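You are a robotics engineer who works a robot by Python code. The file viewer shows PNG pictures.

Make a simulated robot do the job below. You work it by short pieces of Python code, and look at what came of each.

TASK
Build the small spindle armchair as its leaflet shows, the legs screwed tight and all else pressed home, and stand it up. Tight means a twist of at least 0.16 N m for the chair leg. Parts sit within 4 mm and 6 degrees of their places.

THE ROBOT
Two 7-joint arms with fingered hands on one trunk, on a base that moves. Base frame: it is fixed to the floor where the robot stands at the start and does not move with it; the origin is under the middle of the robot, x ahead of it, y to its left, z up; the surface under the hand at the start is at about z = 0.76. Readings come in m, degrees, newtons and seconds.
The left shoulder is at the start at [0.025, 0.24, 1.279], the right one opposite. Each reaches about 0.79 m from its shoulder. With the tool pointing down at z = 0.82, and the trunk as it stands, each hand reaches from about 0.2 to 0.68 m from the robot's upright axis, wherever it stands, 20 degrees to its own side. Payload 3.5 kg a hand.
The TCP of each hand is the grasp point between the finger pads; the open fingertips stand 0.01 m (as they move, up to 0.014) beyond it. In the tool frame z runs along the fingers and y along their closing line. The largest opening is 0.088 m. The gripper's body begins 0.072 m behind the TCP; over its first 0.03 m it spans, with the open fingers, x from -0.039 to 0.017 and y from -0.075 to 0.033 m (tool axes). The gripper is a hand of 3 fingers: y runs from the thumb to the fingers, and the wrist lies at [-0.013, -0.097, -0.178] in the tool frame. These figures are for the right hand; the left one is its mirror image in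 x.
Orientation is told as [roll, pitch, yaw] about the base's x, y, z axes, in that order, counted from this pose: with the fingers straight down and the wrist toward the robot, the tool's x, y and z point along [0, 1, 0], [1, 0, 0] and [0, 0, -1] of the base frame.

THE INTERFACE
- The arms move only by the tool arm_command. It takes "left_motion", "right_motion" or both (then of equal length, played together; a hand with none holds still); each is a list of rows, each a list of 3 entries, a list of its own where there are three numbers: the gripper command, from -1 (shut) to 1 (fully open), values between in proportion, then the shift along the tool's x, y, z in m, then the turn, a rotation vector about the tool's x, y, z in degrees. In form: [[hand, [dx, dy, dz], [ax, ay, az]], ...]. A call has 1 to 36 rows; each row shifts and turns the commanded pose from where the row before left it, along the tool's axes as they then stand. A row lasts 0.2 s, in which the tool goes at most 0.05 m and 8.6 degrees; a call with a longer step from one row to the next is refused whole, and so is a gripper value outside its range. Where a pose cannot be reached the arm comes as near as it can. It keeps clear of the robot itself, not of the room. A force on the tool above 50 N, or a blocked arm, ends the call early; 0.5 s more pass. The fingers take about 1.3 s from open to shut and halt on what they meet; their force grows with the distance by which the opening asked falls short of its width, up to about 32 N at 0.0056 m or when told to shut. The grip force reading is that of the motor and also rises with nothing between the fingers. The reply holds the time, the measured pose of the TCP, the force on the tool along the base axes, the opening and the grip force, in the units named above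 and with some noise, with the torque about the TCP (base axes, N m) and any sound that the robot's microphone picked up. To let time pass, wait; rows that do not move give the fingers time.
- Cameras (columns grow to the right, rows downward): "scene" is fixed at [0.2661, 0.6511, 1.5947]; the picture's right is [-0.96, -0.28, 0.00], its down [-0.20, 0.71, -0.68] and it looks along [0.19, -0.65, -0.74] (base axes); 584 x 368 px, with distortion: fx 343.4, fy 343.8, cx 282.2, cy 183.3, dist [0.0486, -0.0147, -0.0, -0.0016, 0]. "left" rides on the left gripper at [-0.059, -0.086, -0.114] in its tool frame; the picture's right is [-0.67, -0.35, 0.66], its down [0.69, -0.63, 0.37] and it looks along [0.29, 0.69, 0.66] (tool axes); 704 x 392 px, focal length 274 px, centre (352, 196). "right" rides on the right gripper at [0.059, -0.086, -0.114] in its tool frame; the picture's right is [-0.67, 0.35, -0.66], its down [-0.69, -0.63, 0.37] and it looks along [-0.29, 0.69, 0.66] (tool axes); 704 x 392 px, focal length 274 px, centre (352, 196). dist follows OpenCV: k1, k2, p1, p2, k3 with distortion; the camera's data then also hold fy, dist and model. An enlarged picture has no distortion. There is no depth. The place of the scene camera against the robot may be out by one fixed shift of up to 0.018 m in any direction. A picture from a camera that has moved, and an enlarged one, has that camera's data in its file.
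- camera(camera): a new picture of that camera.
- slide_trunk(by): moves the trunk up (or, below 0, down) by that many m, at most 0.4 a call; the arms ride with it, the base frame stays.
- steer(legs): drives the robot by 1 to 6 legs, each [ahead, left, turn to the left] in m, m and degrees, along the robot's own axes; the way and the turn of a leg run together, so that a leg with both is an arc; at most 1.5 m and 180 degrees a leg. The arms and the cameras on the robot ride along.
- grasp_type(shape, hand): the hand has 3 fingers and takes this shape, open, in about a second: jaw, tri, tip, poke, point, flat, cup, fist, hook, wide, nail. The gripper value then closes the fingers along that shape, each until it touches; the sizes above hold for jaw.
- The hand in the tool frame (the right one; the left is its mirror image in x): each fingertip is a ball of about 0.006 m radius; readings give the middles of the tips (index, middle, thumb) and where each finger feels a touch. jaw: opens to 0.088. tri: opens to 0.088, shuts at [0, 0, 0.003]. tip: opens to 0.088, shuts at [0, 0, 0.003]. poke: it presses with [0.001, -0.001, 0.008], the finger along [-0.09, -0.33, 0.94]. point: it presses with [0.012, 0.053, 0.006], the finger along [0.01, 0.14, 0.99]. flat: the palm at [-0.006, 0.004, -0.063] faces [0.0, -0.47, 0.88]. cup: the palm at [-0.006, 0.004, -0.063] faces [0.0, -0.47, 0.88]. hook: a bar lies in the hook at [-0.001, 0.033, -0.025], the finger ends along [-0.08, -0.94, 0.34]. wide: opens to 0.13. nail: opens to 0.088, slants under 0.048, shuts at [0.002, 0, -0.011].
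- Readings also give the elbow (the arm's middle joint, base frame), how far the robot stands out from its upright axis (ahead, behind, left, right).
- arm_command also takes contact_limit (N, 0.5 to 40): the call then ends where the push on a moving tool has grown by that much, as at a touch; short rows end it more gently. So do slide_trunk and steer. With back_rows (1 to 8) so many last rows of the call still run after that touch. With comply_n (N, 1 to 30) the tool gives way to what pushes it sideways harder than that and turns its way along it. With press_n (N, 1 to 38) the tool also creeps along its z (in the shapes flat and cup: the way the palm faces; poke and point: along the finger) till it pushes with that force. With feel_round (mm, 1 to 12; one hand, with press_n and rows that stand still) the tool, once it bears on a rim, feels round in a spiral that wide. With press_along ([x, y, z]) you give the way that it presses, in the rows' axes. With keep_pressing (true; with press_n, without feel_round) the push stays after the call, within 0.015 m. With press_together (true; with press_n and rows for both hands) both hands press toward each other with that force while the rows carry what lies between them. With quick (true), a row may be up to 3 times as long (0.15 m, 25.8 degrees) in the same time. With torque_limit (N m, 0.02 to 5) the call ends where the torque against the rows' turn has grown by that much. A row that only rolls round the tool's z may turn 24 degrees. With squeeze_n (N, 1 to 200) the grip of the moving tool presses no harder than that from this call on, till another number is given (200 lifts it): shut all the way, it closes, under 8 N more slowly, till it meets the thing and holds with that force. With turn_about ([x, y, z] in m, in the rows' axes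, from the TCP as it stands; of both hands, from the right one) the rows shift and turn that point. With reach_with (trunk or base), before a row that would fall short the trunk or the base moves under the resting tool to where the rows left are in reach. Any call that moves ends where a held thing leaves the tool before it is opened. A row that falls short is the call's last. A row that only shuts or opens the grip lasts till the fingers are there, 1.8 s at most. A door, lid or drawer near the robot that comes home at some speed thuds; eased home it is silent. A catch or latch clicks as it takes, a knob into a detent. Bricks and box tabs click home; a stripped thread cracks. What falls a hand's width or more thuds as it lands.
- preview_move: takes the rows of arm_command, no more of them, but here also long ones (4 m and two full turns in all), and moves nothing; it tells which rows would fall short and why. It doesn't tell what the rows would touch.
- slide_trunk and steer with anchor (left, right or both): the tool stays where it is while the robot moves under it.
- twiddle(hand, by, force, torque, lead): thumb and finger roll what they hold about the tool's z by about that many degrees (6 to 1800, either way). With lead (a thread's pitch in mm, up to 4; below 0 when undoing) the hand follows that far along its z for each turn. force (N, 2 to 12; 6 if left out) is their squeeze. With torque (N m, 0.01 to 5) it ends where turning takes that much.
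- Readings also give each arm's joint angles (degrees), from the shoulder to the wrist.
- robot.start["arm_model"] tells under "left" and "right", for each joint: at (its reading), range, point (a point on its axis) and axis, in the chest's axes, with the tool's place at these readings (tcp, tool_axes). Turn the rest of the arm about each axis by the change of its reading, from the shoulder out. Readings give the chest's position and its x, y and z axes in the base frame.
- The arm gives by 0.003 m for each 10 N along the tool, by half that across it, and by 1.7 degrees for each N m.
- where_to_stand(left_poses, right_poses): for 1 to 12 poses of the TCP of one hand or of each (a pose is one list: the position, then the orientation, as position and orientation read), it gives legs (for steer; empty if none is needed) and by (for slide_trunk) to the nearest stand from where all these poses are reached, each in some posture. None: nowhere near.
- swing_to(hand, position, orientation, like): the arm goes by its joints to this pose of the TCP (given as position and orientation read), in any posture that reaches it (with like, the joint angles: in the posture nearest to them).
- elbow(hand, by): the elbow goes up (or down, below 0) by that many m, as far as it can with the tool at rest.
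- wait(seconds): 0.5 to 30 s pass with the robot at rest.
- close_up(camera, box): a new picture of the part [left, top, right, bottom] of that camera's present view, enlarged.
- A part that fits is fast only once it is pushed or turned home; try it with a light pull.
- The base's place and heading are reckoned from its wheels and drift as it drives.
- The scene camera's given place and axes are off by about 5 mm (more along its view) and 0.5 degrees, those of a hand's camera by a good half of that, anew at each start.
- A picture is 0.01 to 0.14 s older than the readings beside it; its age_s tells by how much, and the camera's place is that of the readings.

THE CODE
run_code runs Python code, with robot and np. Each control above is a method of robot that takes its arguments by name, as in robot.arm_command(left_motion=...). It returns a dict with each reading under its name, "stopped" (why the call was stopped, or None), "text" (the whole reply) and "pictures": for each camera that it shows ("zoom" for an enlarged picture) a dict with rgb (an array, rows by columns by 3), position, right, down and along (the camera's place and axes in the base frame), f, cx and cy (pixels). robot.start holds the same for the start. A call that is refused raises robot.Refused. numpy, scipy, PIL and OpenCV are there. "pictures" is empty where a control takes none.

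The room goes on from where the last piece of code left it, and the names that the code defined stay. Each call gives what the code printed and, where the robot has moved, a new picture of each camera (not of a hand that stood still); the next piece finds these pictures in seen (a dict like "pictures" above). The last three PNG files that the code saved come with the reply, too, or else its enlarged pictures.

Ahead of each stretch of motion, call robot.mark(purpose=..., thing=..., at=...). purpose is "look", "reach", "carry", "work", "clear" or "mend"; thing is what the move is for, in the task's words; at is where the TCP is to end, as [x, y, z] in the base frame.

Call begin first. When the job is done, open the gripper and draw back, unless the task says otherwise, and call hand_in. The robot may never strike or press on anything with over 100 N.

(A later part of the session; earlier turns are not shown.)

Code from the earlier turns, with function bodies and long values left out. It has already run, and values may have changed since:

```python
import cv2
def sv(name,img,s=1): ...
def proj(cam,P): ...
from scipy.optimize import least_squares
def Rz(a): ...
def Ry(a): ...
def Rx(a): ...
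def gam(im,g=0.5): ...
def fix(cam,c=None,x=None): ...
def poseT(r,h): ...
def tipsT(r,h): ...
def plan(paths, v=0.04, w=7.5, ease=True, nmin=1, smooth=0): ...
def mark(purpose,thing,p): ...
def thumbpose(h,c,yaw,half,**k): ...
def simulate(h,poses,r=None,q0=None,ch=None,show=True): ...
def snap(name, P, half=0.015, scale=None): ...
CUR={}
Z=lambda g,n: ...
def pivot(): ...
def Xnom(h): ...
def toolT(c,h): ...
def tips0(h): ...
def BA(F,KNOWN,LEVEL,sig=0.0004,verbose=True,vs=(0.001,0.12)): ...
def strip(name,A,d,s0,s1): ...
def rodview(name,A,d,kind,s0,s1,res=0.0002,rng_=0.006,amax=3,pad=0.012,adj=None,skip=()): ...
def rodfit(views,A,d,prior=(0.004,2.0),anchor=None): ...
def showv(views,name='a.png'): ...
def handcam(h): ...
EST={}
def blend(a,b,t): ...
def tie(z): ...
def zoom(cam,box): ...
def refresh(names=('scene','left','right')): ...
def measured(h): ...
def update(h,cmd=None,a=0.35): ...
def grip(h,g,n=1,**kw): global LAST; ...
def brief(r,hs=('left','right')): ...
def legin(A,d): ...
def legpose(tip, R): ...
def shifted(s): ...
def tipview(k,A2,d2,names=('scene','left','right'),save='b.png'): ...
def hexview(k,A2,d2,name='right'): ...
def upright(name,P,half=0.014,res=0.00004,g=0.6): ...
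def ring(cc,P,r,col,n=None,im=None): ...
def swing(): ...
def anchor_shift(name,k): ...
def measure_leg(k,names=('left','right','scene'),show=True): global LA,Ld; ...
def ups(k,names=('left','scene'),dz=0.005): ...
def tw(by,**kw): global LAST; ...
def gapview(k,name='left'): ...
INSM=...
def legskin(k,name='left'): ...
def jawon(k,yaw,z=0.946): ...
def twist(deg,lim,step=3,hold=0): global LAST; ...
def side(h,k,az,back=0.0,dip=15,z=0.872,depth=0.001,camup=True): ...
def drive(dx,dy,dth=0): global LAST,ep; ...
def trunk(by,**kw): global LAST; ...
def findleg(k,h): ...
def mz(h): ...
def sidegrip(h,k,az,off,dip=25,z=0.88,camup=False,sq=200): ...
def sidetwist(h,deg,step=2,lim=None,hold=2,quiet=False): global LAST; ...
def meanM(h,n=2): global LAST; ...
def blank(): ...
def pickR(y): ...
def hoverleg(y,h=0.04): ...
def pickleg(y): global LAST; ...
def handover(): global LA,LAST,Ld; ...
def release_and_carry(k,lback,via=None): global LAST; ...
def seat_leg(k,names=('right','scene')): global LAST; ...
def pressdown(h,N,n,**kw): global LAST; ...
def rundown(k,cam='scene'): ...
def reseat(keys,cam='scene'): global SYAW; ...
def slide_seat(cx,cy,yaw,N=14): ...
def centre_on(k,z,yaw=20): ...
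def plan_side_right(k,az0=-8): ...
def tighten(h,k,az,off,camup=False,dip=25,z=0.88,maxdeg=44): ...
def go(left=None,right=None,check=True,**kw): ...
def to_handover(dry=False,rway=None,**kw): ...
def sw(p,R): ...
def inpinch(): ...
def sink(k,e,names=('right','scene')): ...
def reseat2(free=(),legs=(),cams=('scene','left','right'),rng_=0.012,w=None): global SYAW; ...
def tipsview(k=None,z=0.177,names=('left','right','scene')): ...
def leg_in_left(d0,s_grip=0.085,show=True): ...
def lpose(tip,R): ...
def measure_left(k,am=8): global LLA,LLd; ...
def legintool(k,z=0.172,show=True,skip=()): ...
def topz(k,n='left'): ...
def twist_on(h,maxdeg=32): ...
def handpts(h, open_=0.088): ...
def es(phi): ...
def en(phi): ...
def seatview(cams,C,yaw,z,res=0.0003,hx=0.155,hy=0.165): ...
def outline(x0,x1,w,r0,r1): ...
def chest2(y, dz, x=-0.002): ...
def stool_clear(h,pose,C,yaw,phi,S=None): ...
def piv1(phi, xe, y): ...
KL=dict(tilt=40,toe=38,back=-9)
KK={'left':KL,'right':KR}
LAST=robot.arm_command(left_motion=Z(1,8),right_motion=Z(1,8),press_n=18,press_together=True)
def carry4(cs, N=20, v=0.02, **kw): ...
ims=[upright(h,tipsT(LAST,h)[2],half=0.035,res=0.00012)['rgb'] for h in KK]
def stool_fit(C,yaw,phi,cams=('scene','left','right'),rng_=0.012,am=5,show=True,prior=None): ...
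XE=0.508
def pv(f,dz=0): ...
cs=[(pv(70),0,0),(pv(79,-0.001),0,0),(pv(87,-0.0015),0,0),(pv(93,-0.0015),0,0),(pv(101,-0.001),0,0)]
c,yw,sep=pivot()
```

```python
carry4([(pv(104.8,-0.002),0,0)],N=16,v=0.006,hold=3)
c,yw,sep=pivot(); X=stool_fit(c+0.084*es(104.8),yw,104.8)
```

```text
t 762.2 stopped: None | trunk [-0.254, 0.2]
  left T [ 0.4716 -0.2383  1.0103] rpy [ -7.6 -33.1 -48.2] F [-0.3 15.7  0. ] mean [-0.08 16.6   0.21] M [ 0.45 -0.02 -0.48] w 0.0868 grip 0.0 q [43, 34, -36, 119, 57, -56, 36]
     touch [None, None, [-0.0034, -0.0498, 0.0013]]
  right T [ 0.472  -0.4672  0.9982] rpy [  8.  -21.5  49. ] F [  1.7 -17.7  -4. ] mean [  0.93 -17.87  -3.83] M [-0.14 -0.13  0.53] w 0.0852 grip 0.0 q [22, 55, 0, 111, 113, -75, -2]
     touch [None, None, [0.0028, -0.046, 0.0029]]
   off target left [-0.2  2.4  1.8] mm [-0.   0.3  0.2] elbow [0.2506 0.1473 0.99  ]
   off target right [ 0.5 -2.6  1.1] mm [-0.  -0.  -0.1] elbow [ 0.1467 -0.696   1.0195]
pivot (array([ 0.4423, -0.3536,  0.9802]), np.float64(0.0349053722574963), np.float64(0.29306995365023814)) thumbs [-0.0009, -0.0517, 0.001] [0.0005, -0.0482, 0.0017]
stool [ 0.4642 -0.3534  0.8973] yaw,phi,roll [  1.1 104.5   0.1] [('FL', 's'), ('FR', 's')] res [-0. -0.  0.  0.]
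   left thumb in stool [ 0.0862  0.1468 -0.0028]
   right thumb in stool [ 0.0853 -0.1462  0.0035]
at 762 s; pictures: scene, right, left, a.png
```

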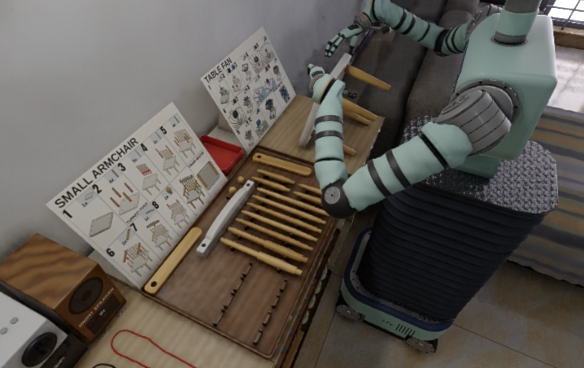

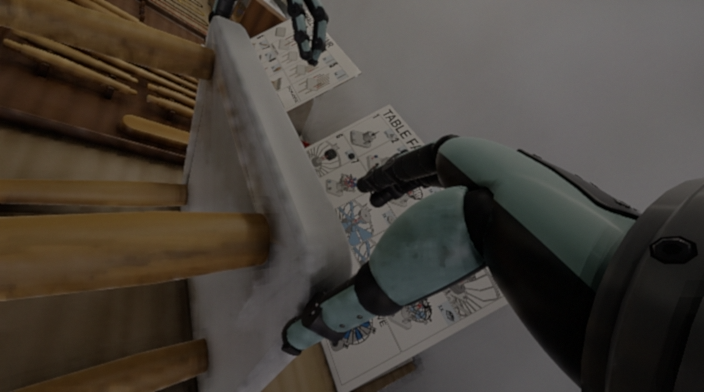

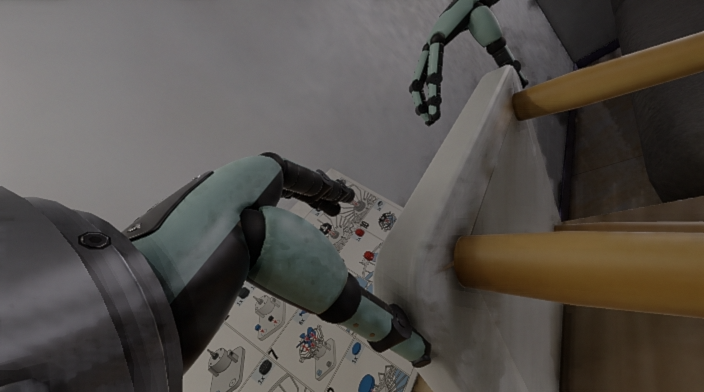

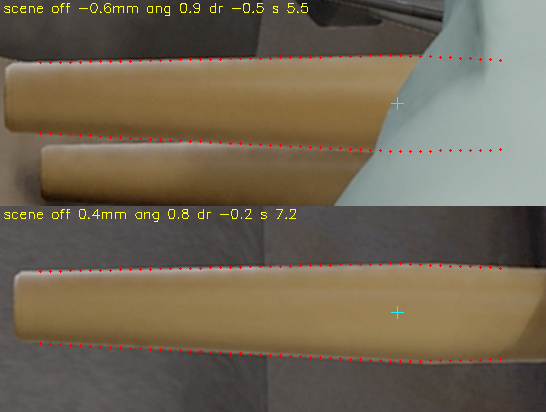

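```python
c,yw,sep=pivot(); mark('clear','seat',EST['left'][0]+[0,0.018,0])
W={h:[(EST[h][0]+[0,s*0.018,-0.001],EST[h][1])] for h,s in (('left',1),('right',-1))}
go(left=W['left'],right=W['right'],v=0.006,hold=2); print(pivot(),LAST['left_fingertips'][2],LAST['right_fingertips'][2])
X=stool_fit(X[:3],X[3],X[4],rng_=0.006,am=2)
c2=X[:3]+0.017*es(X[4]); print(c2)
K2={'left':dict(tilt=40,toe=34,back=-15),'right':dict(tilt=34,toe=34,back=-15)}
for h in KK: print(h,[stool_clear(h,thumbpose(h,[0,0,0],0,0.14,**K2[h]),-0.017*es(f),0,f) for f in (104.5,120,150)],[stool_clear(h,thumbpose(h,[0,0,0],0,0.14,**{**K2[h],'back':b}),-0.017*es(180),0,180) for b in (-15,0,15)])
for dz in (-0.03,0.0,0.04,0.07):
  ch=chest2(-0.22,dz); print(dz)
  for h in KK:
    k2={**K2[h],'back':15}
    ws=[EST[h],thumbpose(h,c2,0,0.146,**K2[h]),thumbpose(h,[0.44,-0.345,0.96],0,0.146,**k2),thumbpose(h,[0.43,-0.34,0.94],0,0.146,**k2)]; q,_=simulate(h,[EST[h]]*3+plan({h:ws})[h],ch=ch)
```

```text
t 764.1 stopped: None | trunk [-0.254, 0.2]
  left T [ 0.4703 -0.2241  1.0088] rpy [ -8.6 -33.8 -47.1] F [-0.4  0.7 -0.2] mean [ 0.06  0.79 -0.3 ] M [-0.    0.02 -0.04] w 0.0819 grip 0.1 q [41, 36, -35, 120, 57, -54, 35]
  right T [ 0.4713 -0.4803  0.9994] rpy [  8.7 -21.7  48.1] F [-0.1 -0.6  0.1] mean [ 0.19 -0.57 -0.1 ] M [-0.01  0.01  0.01] w 0.081 grip 0.1 q [20, 56, 2, 110, 115, -75, -3]
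   off target left [-0.9 -3.7 -0.3] mm [-1.1  0.1  0.6] elbow [0.2391 0.1582 0.9895]
   off target right [-1.6  4.7  1.1] mm [ 0.6  0.3 -0.7] elbow [ 0.1408 -0.7028  1.0227]
(array([ 0.4414, -0.3558,  0.9805]), np.float64(-0.6894029583831327), np.float64(0.3139188610954071)) [-0.0023, -0.0458, 0.0024] [0.0017, -0.0496, 0.0022]
stool [ 0.4646 -0.3629  0.89  ] yaw,phi,roll [ -0.2 104.4   1.7] [('FL', 's'), ('FR', 's'), ('FR', 'l')] res [-0.2  0.3  0.2 -0.5  0.   0.1]
   left thumb in stool [ 0.0942  0.1639 -0.0064]
   right thumb in stool [ 0.0926 -0.1498  0.0061]
[ 0.4688 -0.3629  0.8735]
left [(2, 36), (2, 56), (2, 61)] [(3, 27), (2, 45), (2, 61)]
right [(1, 36), (1, 51), (1, 54)] [(3, 21), (2, 38), (1, 54)]
-0.03
left err 0.0001 margin 21 body 0.153 low elbow [0.172  0.1636 0.9417] q end [ 26.  34. -37. 123.  39. -30.   6.]
    room clearance of forearm (0.122, array([0.1968, 0.155 , 0.951 ]), 'table')
right err 0.0002 margin 27 body 0.172 low elbow [ 0.0701 -0.6322  0.9291] q end [  5.  34.  11. 117. 111. -67. -42.]
    room clearance of forearm (0.009, array([ 0.0701, -0.6322,  0.9291]), 'sofa')
0.0
left err 0.0001 margin 26 body 0.139 low elbow [0.1589 0.1621 0.9687] q end [ 23.  34. -40. 118.  39. -23.  -0.]
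    room clearance of forearm (0.15, array([0.1932, 0.1173, 0.9797]), 'table')
right err 0.0000 margin 31 body 0.166 low elbow [ 0.0609 -0.6194  0.9513] q end [  4.  31.   9. 113. 112. -67. -48.]
    room clearance of forearm (0.031, array([ 0.0609, -0.6194,  0.9513]), 'sofa')
0.04
left err 0.0001 margin 34 body 0.119 low elbow [0.1478 0.1595 1.0077] q end [ 22.  33. -44. 110.  41. -14. -10.]
    room clearance of forearm (0.157, array([ 0.4133, -0.0826,  1.0025]), 'table')
right err 0.0000 margin 38 body 0.157 low elbow [ 0.0523 -0.6025  0.9828] q end [  3.  28.   8. 106. 113. -67. -56.]
    room clearance of forearm (0.063, array([ 0.0523, -0.6025,  0.9828]), 'sofa')
0.07
left err 0.0002 margin 39 body 0.107 low elbow [0.1449 0.1487 1.0346] q end [ 21.  32. -46. 104.  54.  -8. -27.]
    room clearance of forearm (0.158, array([ 0.4132, -0.0827,  1.0025]), 'table')
right err 0.0001 margin 44 body 0.151 low elbow [ 0.0488 -0.5901  1.0077] q end [  2.  25.   7. 100. 114. -68. -63.]
    room clearance of forearm (0.089, array([ 0.0488, -0.5901,  1.0077]), 'sofa')
at 770 s; pictures: scene, right, left, a.png
```

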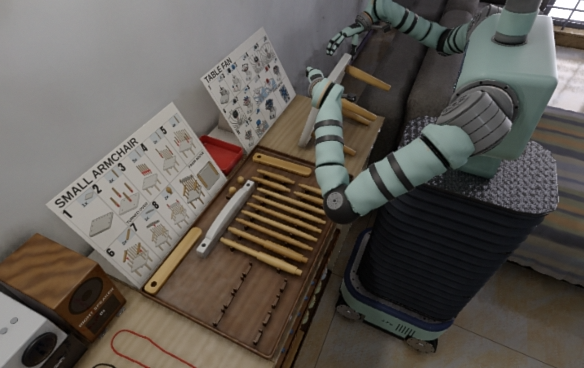

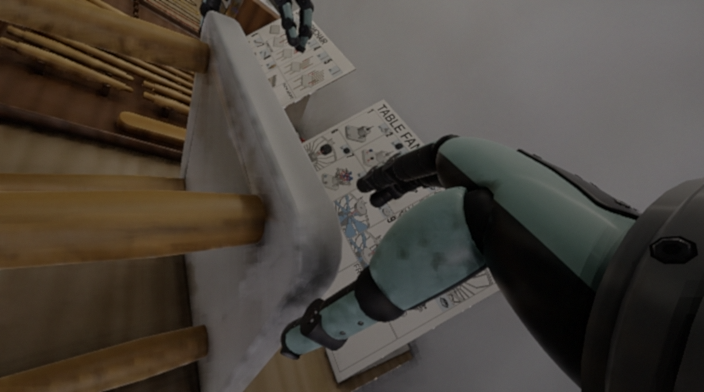

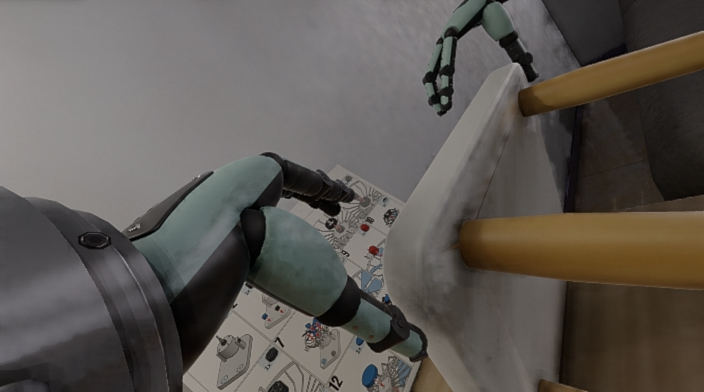

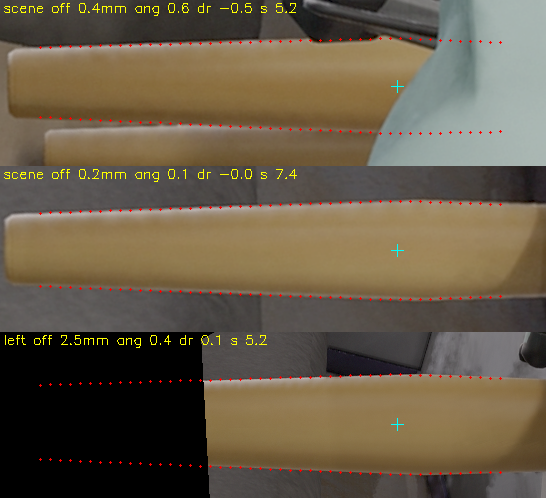

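```python
def stoolB(X): return Rz(X[3])@Ry(-X[4])@Rx(X[5])
def stool_lines(X):
    B=stoolB(X); o=np.array(outline(-0.14,0.121,0.144,0.018,0.032)); o=np.r_[o,o[:1]]; Ls=[]
    for n in (-0.0135,0.0135):
        P=np.concatenate([np.linspace(o[i],o[i+1],6) for i in range(len(o)-1)]); Ls.append(X[:3]+np.c_[P*(1-0.002/0.14),np.full(len(P),n)]@B.T)
    an=np.linspace(0,2*np.pi,30)
    for k in INSM:
        for n,r in ((0.0135,0.0128),(0.1805,0.0098)): Ls.append(X[:3]+(INSM[k]*[1,1,0]+np.c_[r*np.cos(an),r*np.sin(an),np.full(30,n)])@B.T)
    return Ls
def drawlines(cam,Ls,s=2,g=0.6,col=(255,0,0)):
    c=fix(cam); im=cv2.resize(gam(cam['rgb'],g),None,fx=s,fy=s,interpolation=cv2.INTER_CUBIC)
    for P in Ls:
        ok=((P-c['position'])@c['along'])>0.01; q=(proj(c,P)+0.5)*s-0.5
        for i in range(len(P)-1):
            if ok[i] and ok[i+1] and np.abs(q[i:i+2]).max()<5000: cv2.line(im,tuple((q[i]*16).astype(int).tolist()),tuple((q[i+1]*16).astype(int).tolist()),col,1,cv2.LINE_AA,4)
    return im
X=np.array([0.4642,-0.3534,0.8973,0.8,104.5,0]); refresh()
sv('a.png',drawlines(CUR['left'],stool_lines(X))); sv('b.png',drawlines(CUR['right'],stool_lines(X))); sv('c.png',drawlines(snap('scene',X[:3]+[-0.06,0,-0.02],half=0.2),stool_lines(X)))
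```

```text
at 774 s; pictures: a.png, b.png, c.png
```

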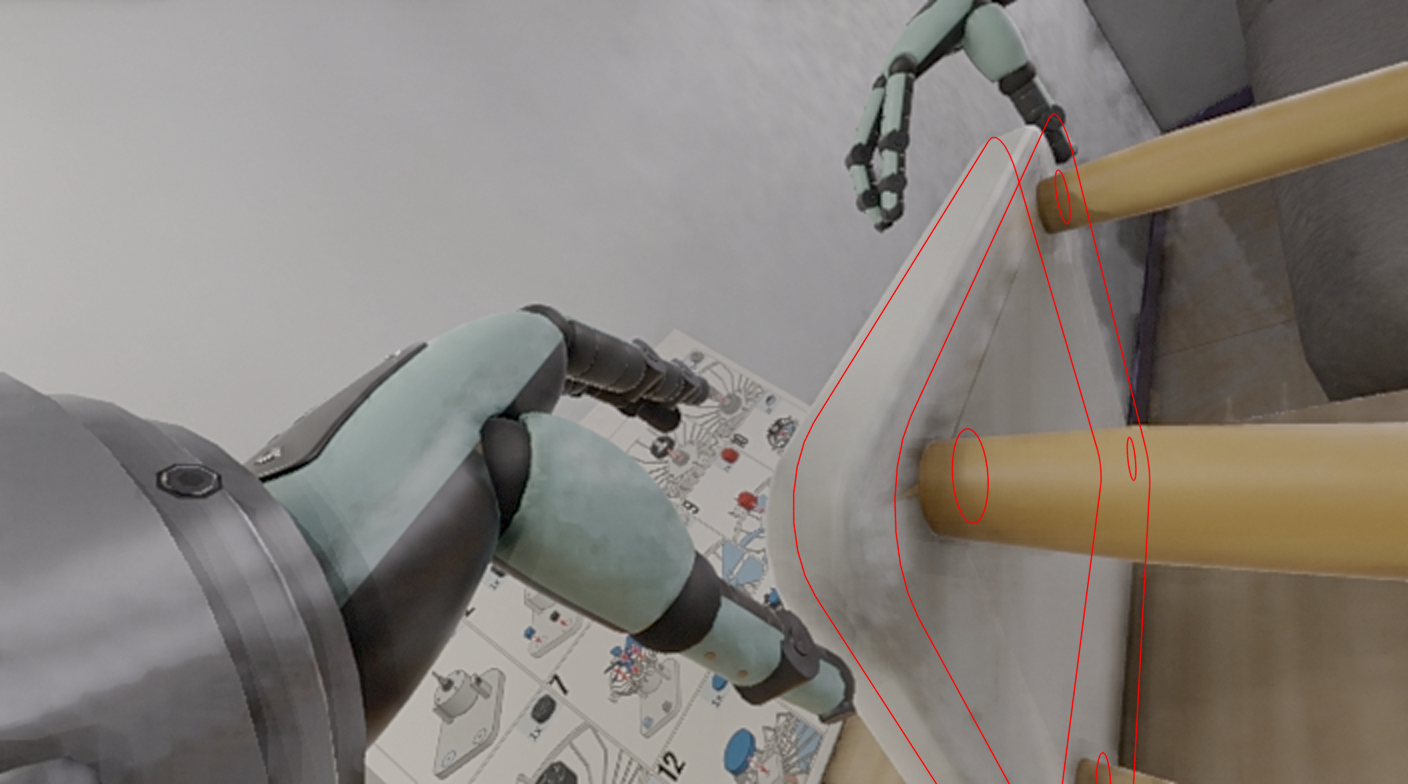

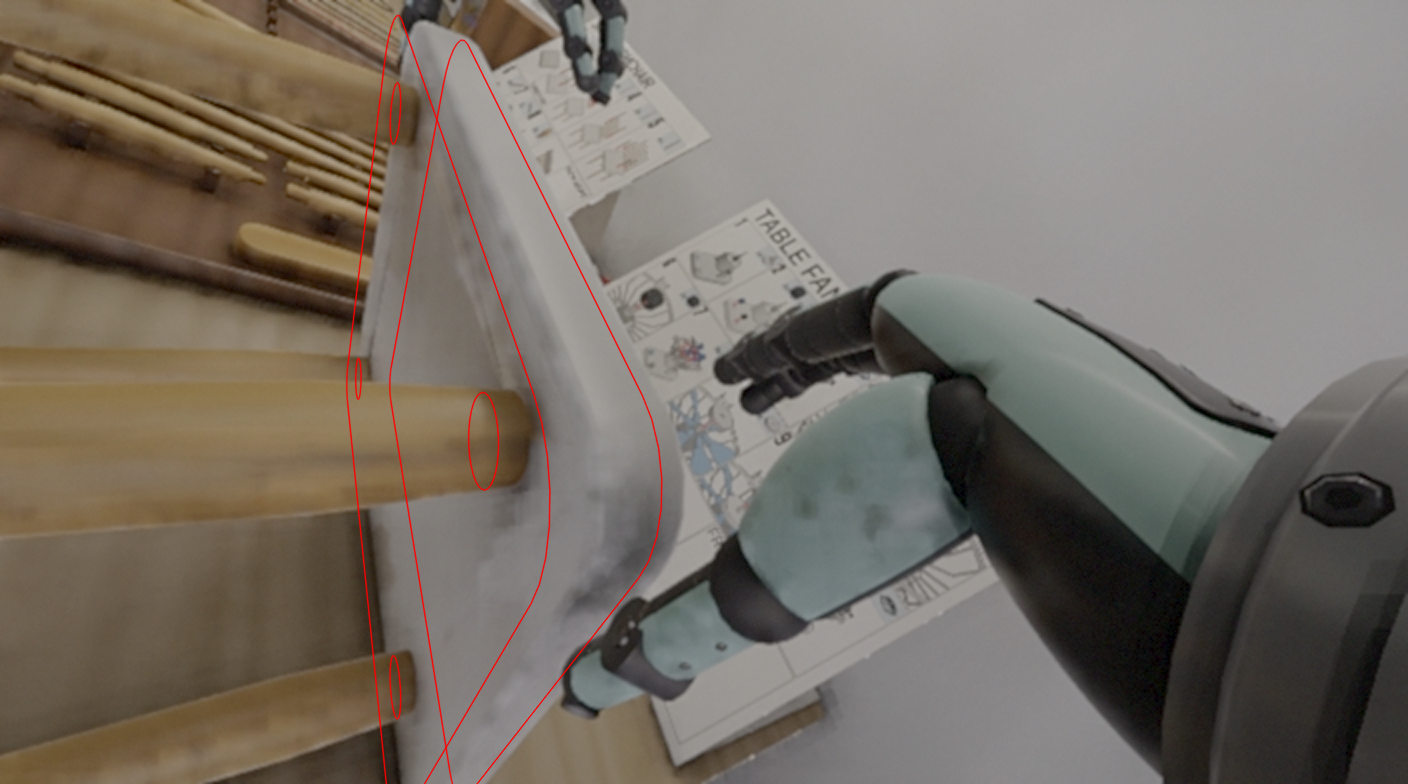

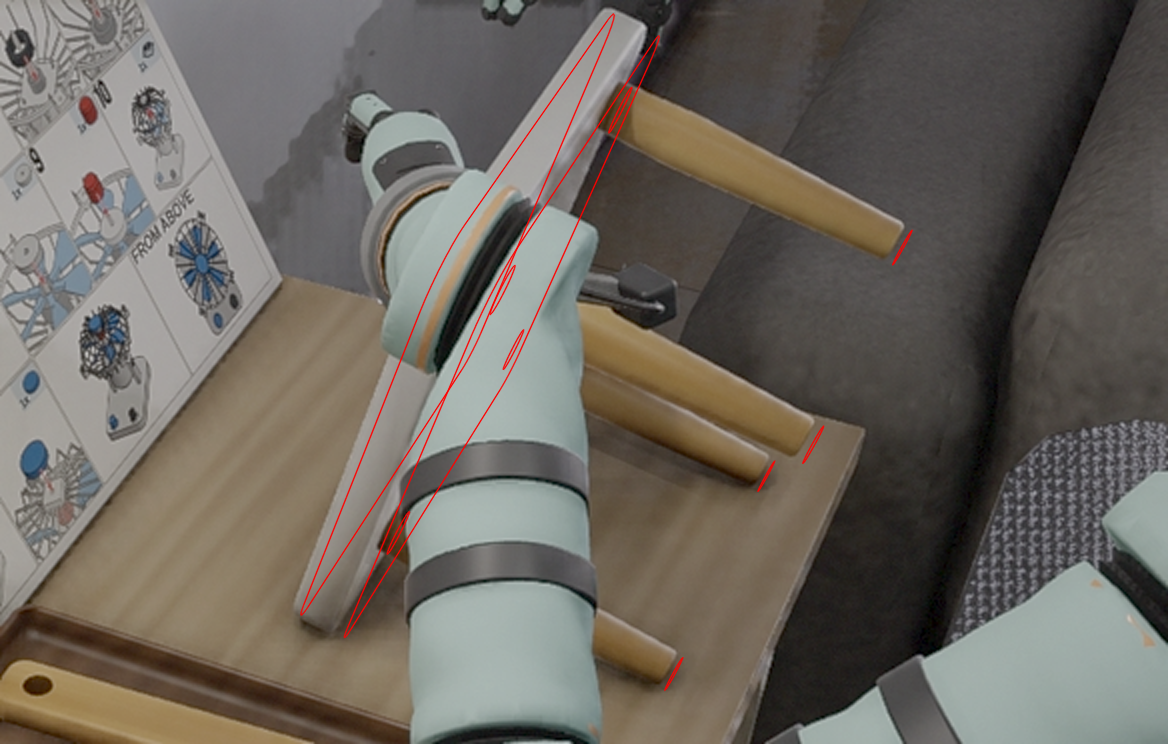

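```python
HT=0.0125
def stool_lines(X):
    B=stoolB(X); o=np.array(outline(-0.14,0.121,0.144,0.018,0.032)); o=np.r_[o,o[:1]]; Ls=[]
    for n in (-HT+0.001,HT-0.001):
        P=np.concatenate([np.linspace(o[i],o[i+1],6) for i in range(len(o)-1)]); Ls.append(X[:3]+np.c_[P*(1-0.001/0.14),np.full(len(P),n)]@B.T)
    an=np.linspace(0,2*np.pi,30)
    for k in INSM:
        for n,r in ((HT,0.0128),(0.1815,0.0098)): Ls.append(X[:3]+(INSM[k]*[1,1,0]+np.c_[r*np.cos(an),r*np.sin(an),np.full(30,n)])@B.T)
    return Ls
X=np.array([0.4692,-0.3534,0.8986,0.6,104.5,0]); refresh()
sv('a.png',drawlines(CUR['left'],stool_lines(X))[:,600:]); sv('b.png',drawlines(CUR['right'],stool_lines(X))[:,:850]); sv('c.png',drawlines(snap('scene',X[:3]+[-0.06,0,-0.02],half=0.2),stool_lines(X))[:,250:950])
r=robot.wait(seconds=0.5); print(r['left_fingertips'],r['right_fingertips'],r.get('left_touch'),r.get('right_touch'))
```

```text
[[-0.0044, 0.0486, 0.0031], [0.0098, 0.0495, 0.0027], [0.0002, -0.05, 0.0013]] [[0.0046, 0.0487, 0.0017], [-0.0092, 0.0497, 0.0023], [0.0007, -0.0501, 0.0013]] None None
at 778 s; pictures: scene, a.png, b.png, c.png
```

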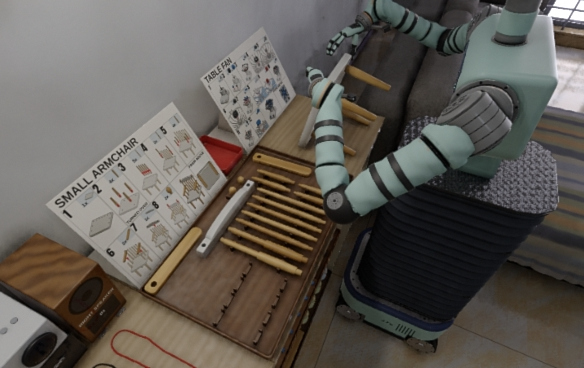

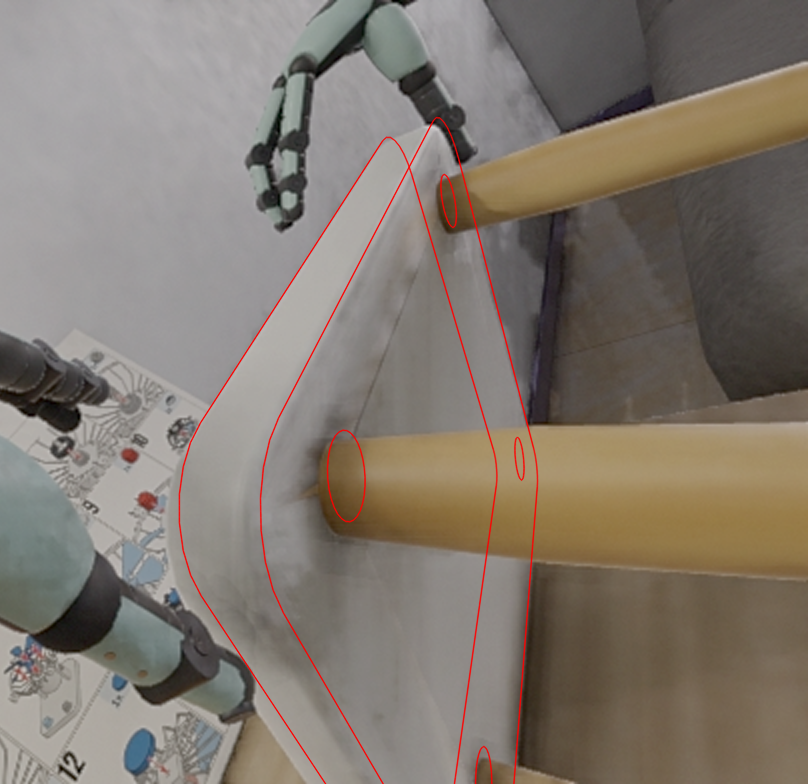

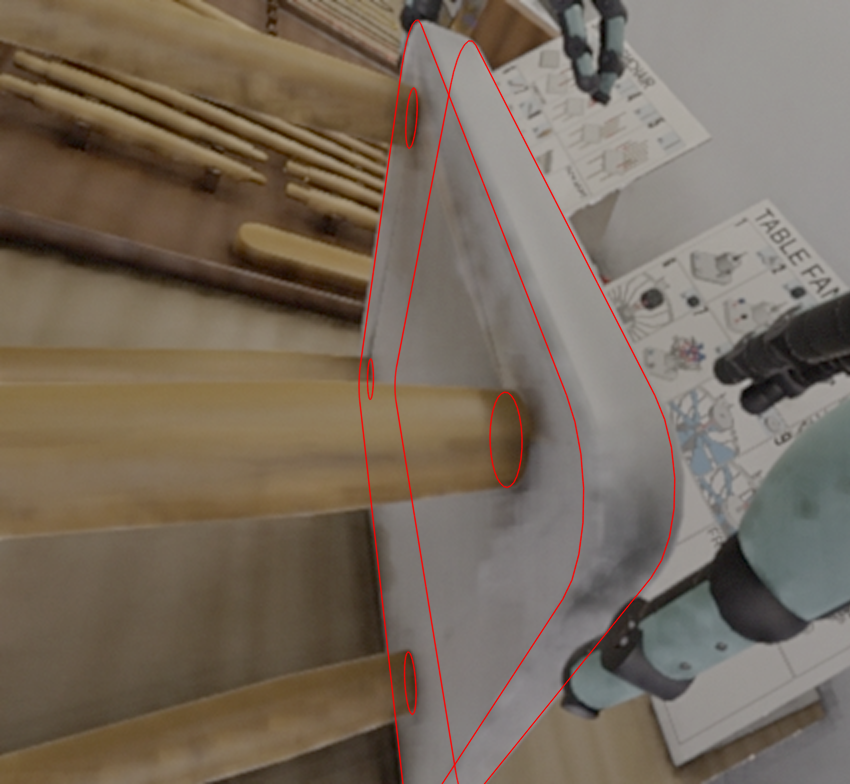

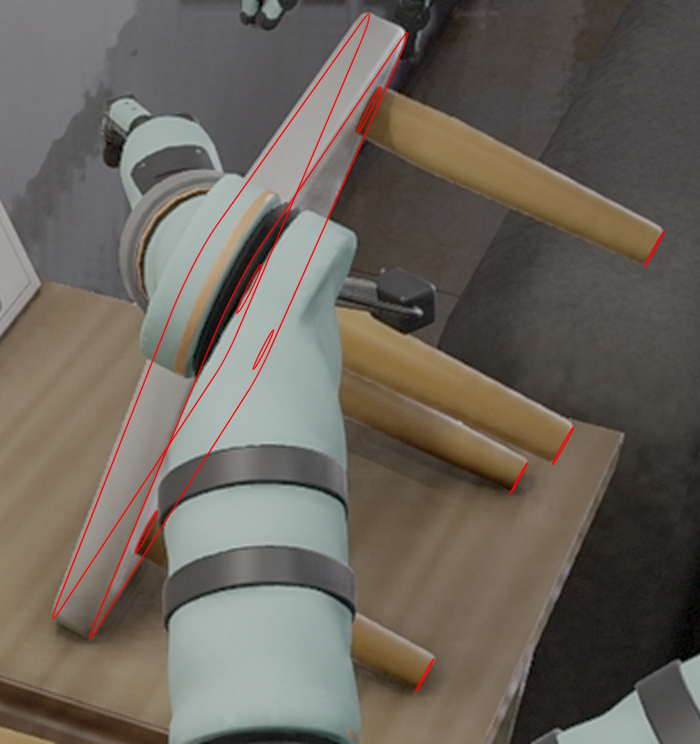

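```python
c2=X[:3]+0.017*es(X[4]); mark('reach','seat',thumbpose('left',c2,X[3],0.146,**K2['left'])[0])
W={h:[thumbpose(h,c2-0.06*es(X[4]),X[3],0.163,**K2[h]),thumbpose(h,c2,X[3],0.157,**K2[h])] for h in KK}
for h in KK:
    ps=plan({h:[(EST[h][0]+[0,0,0.03],EST[h][1])]+W[h]},0.015)[h]; print(h,[stool_clear(h,x_,X[:3],X[3],X[4]) for x_ in ps])
trunk(0.03)
go(left=W['left'],right=W['right'],v=0.025,smooth=1); 
for h in KK: print(h,np.round(stoolB(X).T@(tipsT(LAST,h)[2]-X[:3]),4))
refresh(); sv('a.png',drawlines(CUR['left'],stool_lines(X))[:,400:]); sv('b.png',drawlines(CUR['right'],stool_lines(X))[:,:1000])
```

```text
left [(24, 68), (24, 59), (24, 51), (25, 45), (25, 42), (23, 44), (22, 44), (21, 43), (20, 44), (19, 45)]
right [(20, 56), (21, 49), (22, 44), (23, 42), (24, 43), (23, 46), (22, 44), (20, 44), (19, 46), (18, 47)]
chest [-0.0044 -0.2192  1.2091] None
t 782.4 stopped: None | trunk [-0.284, 0.17]
  left T [ 0.5004 -0.2281  0.908 ] rpy [-14.8 -31.  -47.1] F [-0.4  0.7 -0.3] M [-0.02 -0.    0.02] w 0.0819 grip 0.1 q [46, 39, -58, 95, 67, -19, 11]
  right T [ 0.5045 -0.4768  0.9045] rpy [ 13.5 -24.5  50.1] F [-0.1  0.3  0.4] M [ 0.   -0.02  0.01] w 0.0802 grip 0.0 q [23, 48, -14, 84, 124, -67, -34]
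   off target left [-0.3 -0.3 -0. ] mm [-0.4 -0.  -0.2] elbow [0.2495 0.1628 1.0426]
   off target right [0.6 0.2 0. ] mm [-0.4  0.1  0.1] elbow [ 0.156  -0.6715  1.0247]
left [-0.0179  0.1561  0.0005]
right [-0.0164 -0.1575  0.0002]
at 784 s; pictures: scene, right, left, a.png, b.png
```

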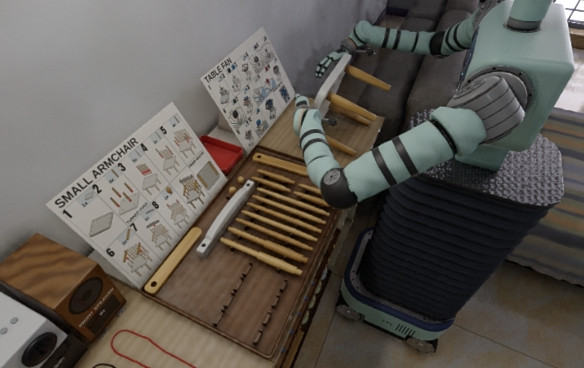

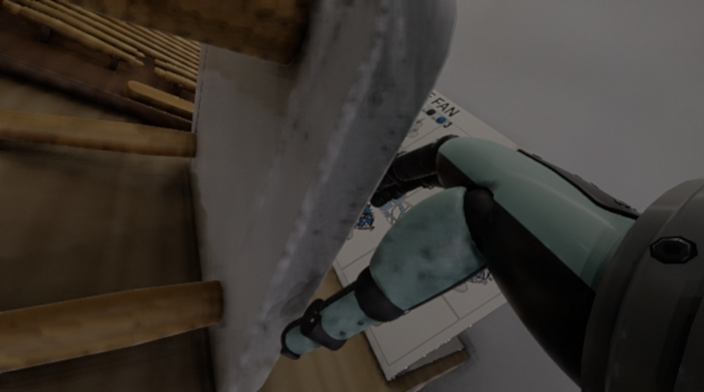

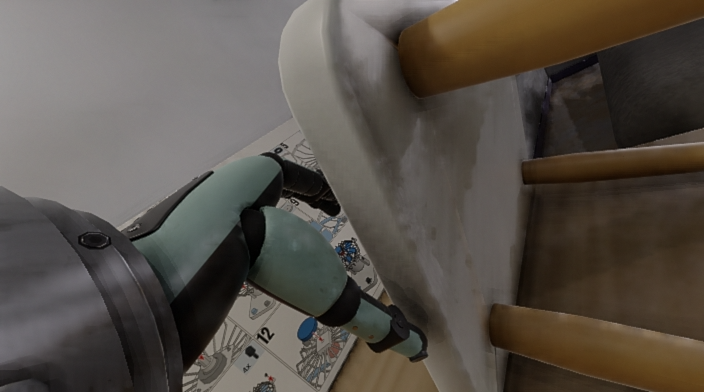

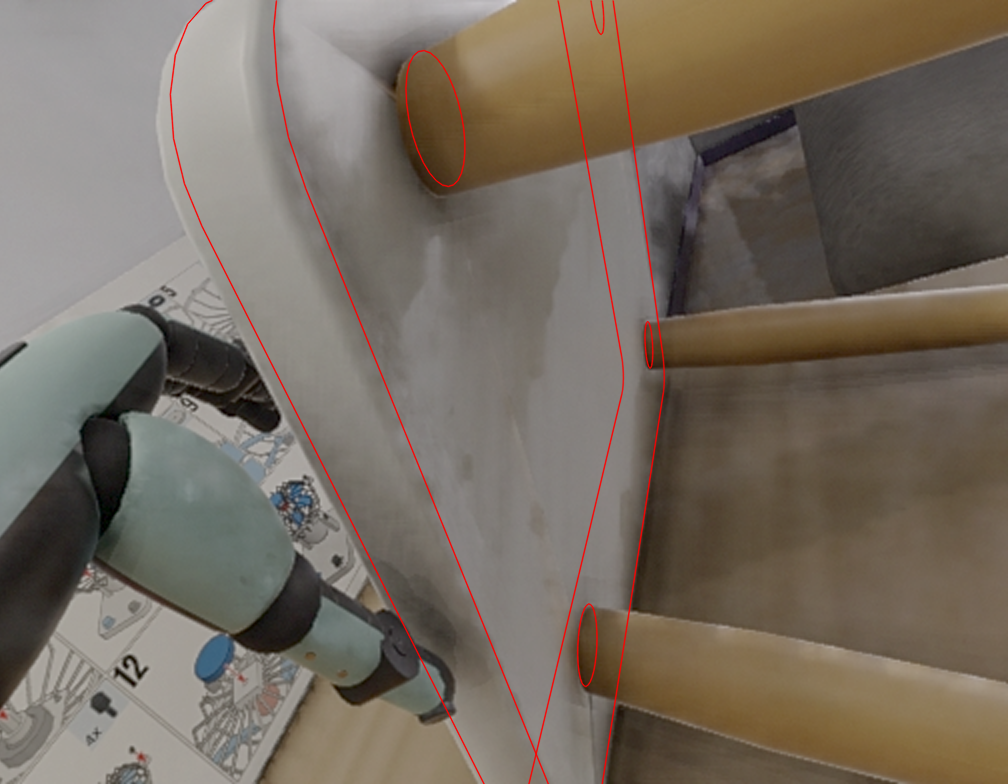

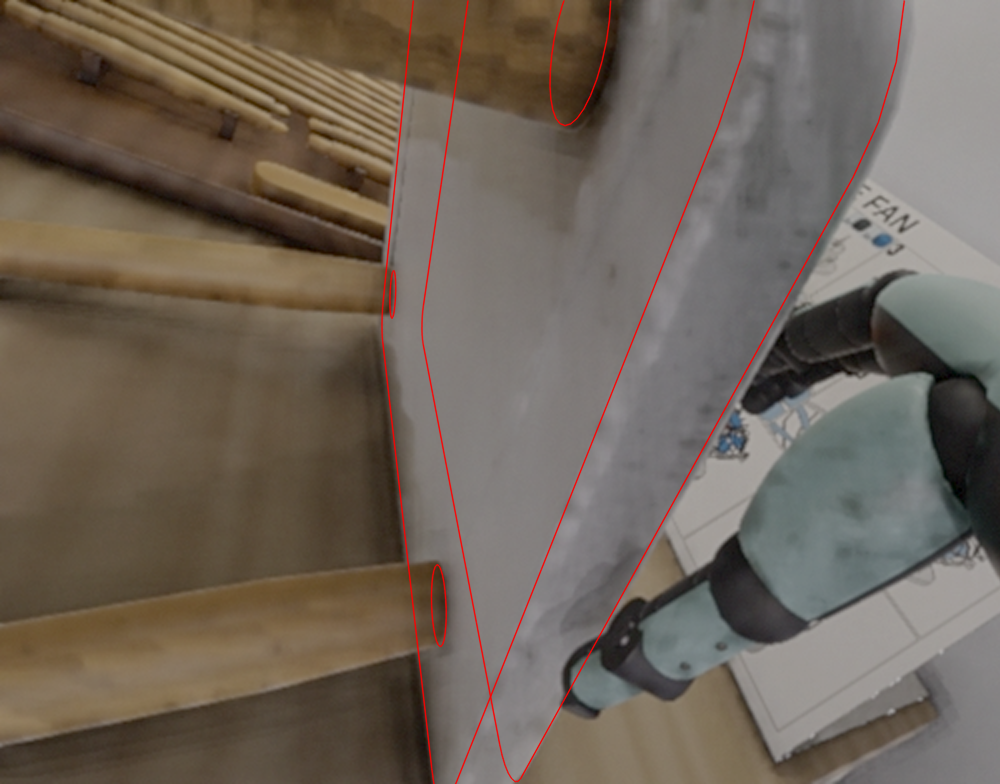

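```python
mark('work','seat',EST['left'][0])
LAST=robot.arm_command(left_motion=Z(1,9),right_motion=Z(1,9),press_n=20,press_together=True); brief(LAST); update('left'); update('right')
print(pivot(),LAST['left_fingertips'][2],LAST['right_fingertips'][2])
for h in KK: print(h,np.round(stoolB(X).T@(tipsT(LAST,h)[2]-X[:3]),4))
assert LAST['left_touch'][2] and LAST['right_touch'][2]
c,yw,sep=pivot(); mark('carry','seat',thumbpose('left',[0.42,-0.31,0.9425],0,0.146,**K2['left'])[0])
carry4([(np.array([0.468,-0.35,0.92]),yw,8)],N=21,v=0.012,hold=2)
def feetfit(X0):
    refresh(); sv('a.png',drawlines(CUR['left'],stool_lines(X0))[:,400:]); sv('b.png',drawlines(CUR['right'],stool_lines(X0))[:,:1000]); sv('c.png',drawlines(snap('scene',X0[:3]+[-0.02,0,-0.04],half=0.2),stool_lines(X0))[:,150:1000])
c,yw,sep=pivot(); X1=np.r_[c-0.017*es(120),X[3],120,0]; feetfit(X1)
```

```text
t 786.2 stopped: None | trunk [-0.284, 0.17]
  left T [ 0.5004 -0.2464  0.9081] rpy [-13.8 -30.2 -48.2] F [-1.3 22.5  0.9] mean [-0.16 10.57  1.3 ] M [ 0.34  0.01 -0.62] w 0.0869 grip 0.1 q [47, 36, -57, 94, 65, -22, 13]
     touch [None, None, [0.0022, -0.054, 0.0003]]
  right T [ 0.505  -0.4584  0.9051] rpy [ 13.7 -24.5  50.9] F [  1.6 -23.2  -0.9] mean [  0.84 -10.92   0.38] M [0.22 0.15 0.73] w 0.0857 grip 0.1 q [24, 47, -15, 85, 122, -66, -32]
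     touch [None, None, [0.0115, -0.0287, -0.0511]]
(array([ 0.4732, -0.3527,  0.8815]), np.float64(1.1468856850846756), np.float64(0.29268950354338197)) [0.0039, -0.0575, -0.0015] [-0.0029, -0.0543, -0.0016]
left [-0.019   0.147   0.0023]
right [-0.0161 -0.1457 -0.0014]
t 788.1 stopped: None | trunk [-0.284, 0.17]
  left T [ 0.4922 -0.2382  0.9482] rpy [ -5.5 -34.9 -52.7] F [-0.8 23.6 -7.5] mean [-0.41 23.5  -7.83] M [ 0.43 -0.21 -0.63] w 0.0869 grip 0.0 q [42, 37, -50, 103, 54, -28, 18]
     touch [None, None, [-0.0005, -0.0526, 0.0009]]
  right T [ 0.4951 -0.457   0.9417] rpy [  5.8 -29.   54.4] F [  0.2 -23.8  -6. ] mean [  0.5  -23.56  -5.87] M [-0.23 -0.18  0.67] w 0.0856 grip 0.2 q [20, 49, -11, 95, 119, -62, -34]
     touch [None, None, [-0.0001, -0.0498, 0.0013]]
   off target left [ 1.1  4.4 -3.9] mm [ 0.7 -0.4 -0.1] elbow [0.234  0.1559 1.0227]
   off target right [-1.1 -0.6 -3.4] mm [-0.9 -0.3 -0.1] elbow [ 0.1374 -0.6787  1.0212]
pivot (array([ 0.4678, -0.3495,  0.9164]), np.float64(1.074873086387365), np.float64(0.294523112572191)) thumbs [0.0001, -0.0546, -0.0004] [-0.0032, -0.0534, -0.0001]
at 788 s; pictures: scene, right, left, a.png, b.png, c.png
```

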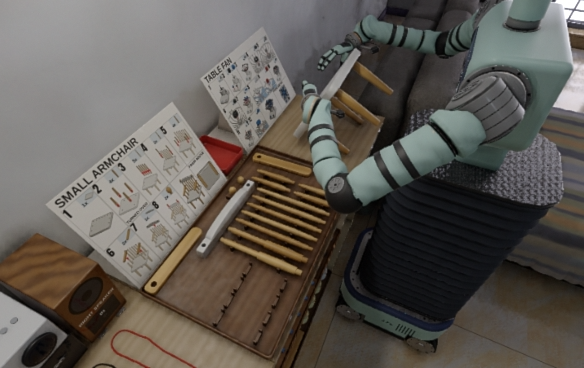

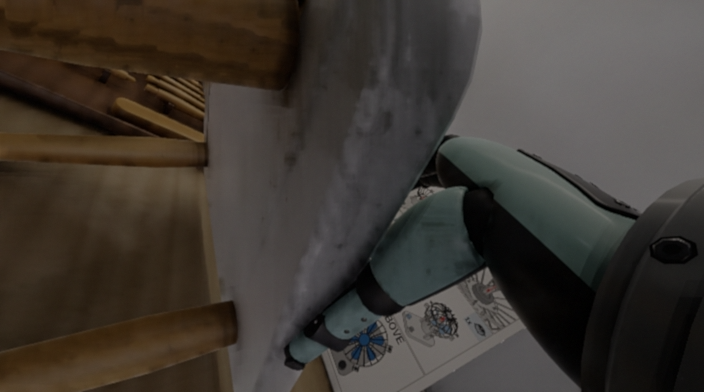

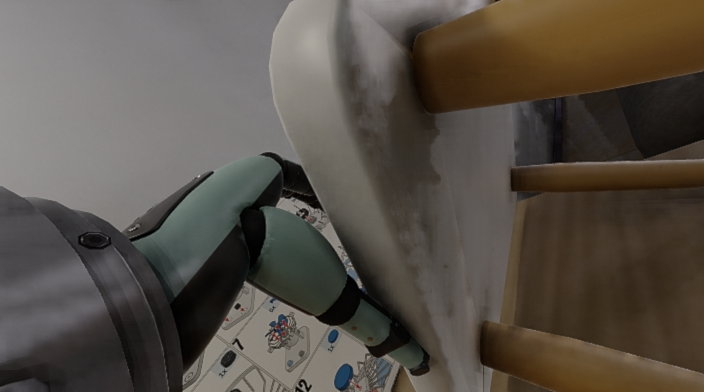

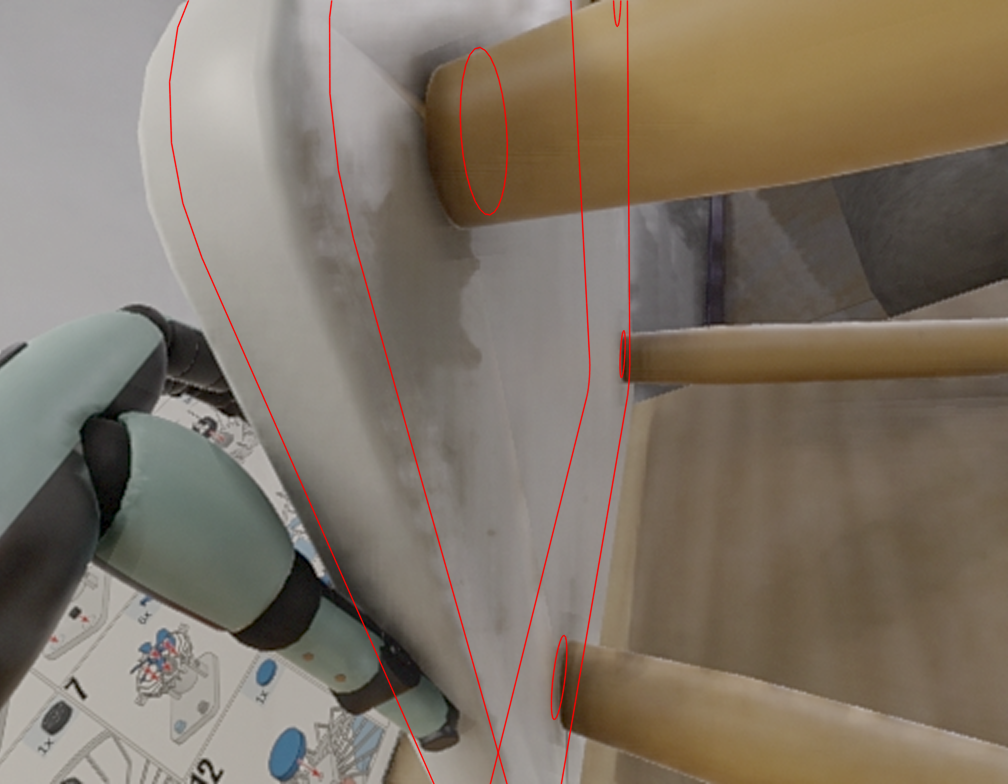

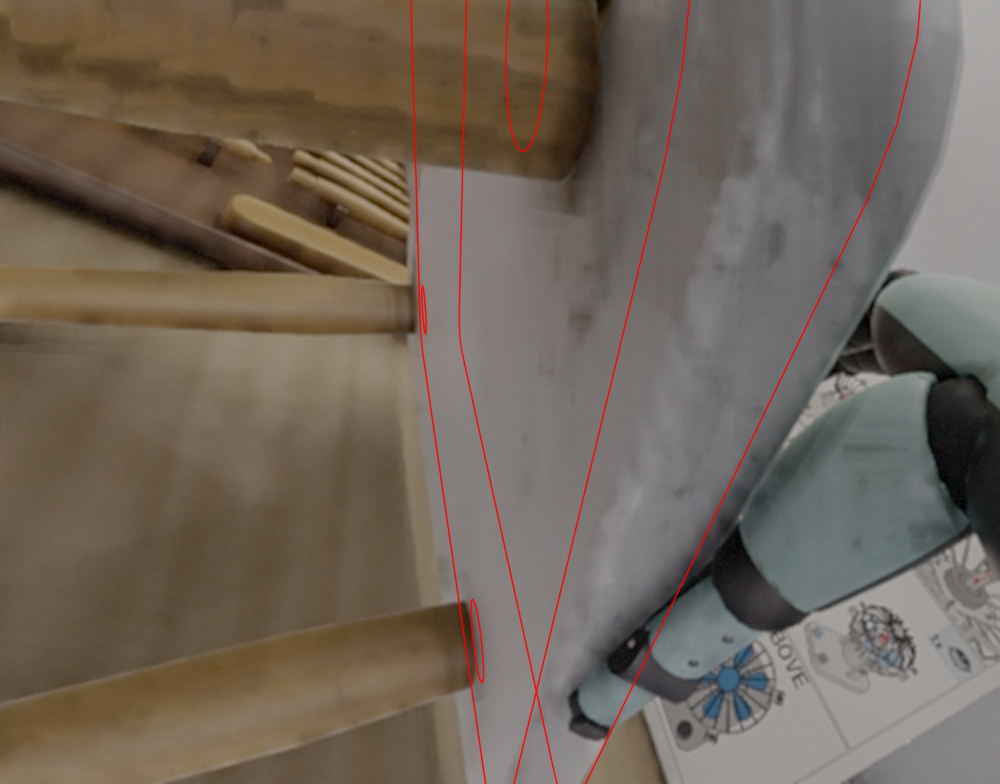

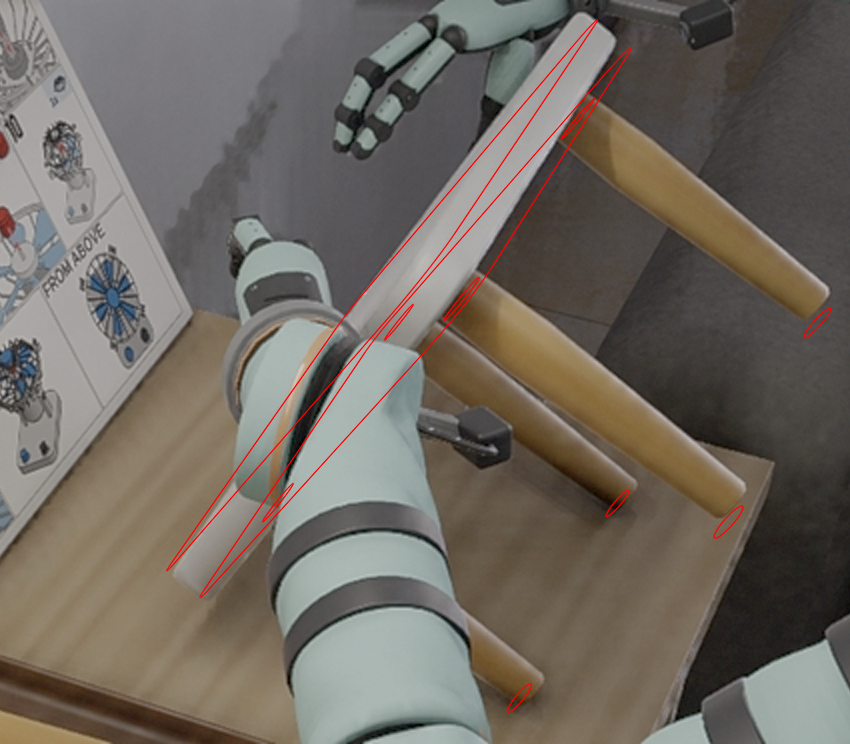

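```python
def clickfit(X0,obs):
    # obs: (camera, leg, n along the leg, pixel)
    def res(x):
        B=stoolB(x); return np.r_[np.concatenate([(proj(fix(c),x[:3]+B@(INSM[k]*[1,1,0]+[0,0,n]))[0]-uv)*np.linalg.norm(x[:3]-fix(c)['position'])/c['f']*1000 for c,k,n,uv in obs]),(x-X0)/[.02,.02,.02,5,10,2]]
    s=least_squares(res,X0,x_scale=[.001]*3+[.3]*3,loss='soft_l1'); print('stool',np.round(s.x[:3],4),np.round(s.x[3:],1),'res mm',np.round(s.fun[:-6],1))
    for h in KK: print('  ',h,'thumb in stool',np.round(stoolB(s.x).T@(tipsT(LAST,h)[2]-s.x[:3]),4))
    return s.x
zs=snap('scene',X1[:3]+[-0.02,0,-0.04],half=0.2); U=lambda u,v,o:np.array([(u+o+0.5)/2-0.5,(v+0.5)/2-0.5])
obs=[(zs,'FR',0.1815,U(819,303,150)),(zs,'FL',0.1815,U(733,499,150)),(zs,'NR',0.1815,U(625,496,150)),(zs,'NL',0.1815,U(532,688,150)),
(CUR['left'],'FL',HT,U(452,147,400)),(CUR['left'],'NR',HT,U(628,358,400)),(CUR['left'],'NL',HT,U(570,686,400)),(CUR['right'],'NL',HT,U(412,309,0)),(CUR['right'],'NR',HT,U(466,645,0))]
X1=clickfit(X1,obs); feetfit(X1)
```

```text
stool [ 0.4622 -0.3496  0.9299] [  1.9 116.6  -0.7] res mm [-1.6 -0.3 -0.8  0.4  1.8  0.8  1.4  2.3 -0.  -0.3 -0.2  0.2  0.7 -1.2  1.3  0.4  0.6 -0.5]
   left thumb in stool [-0.0147  0.1471  0.0006]
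   right thumb in stool [-0.0144 -0.1474  0.0014]
at 788 s; pictures: a.png, b.png, c.png
```

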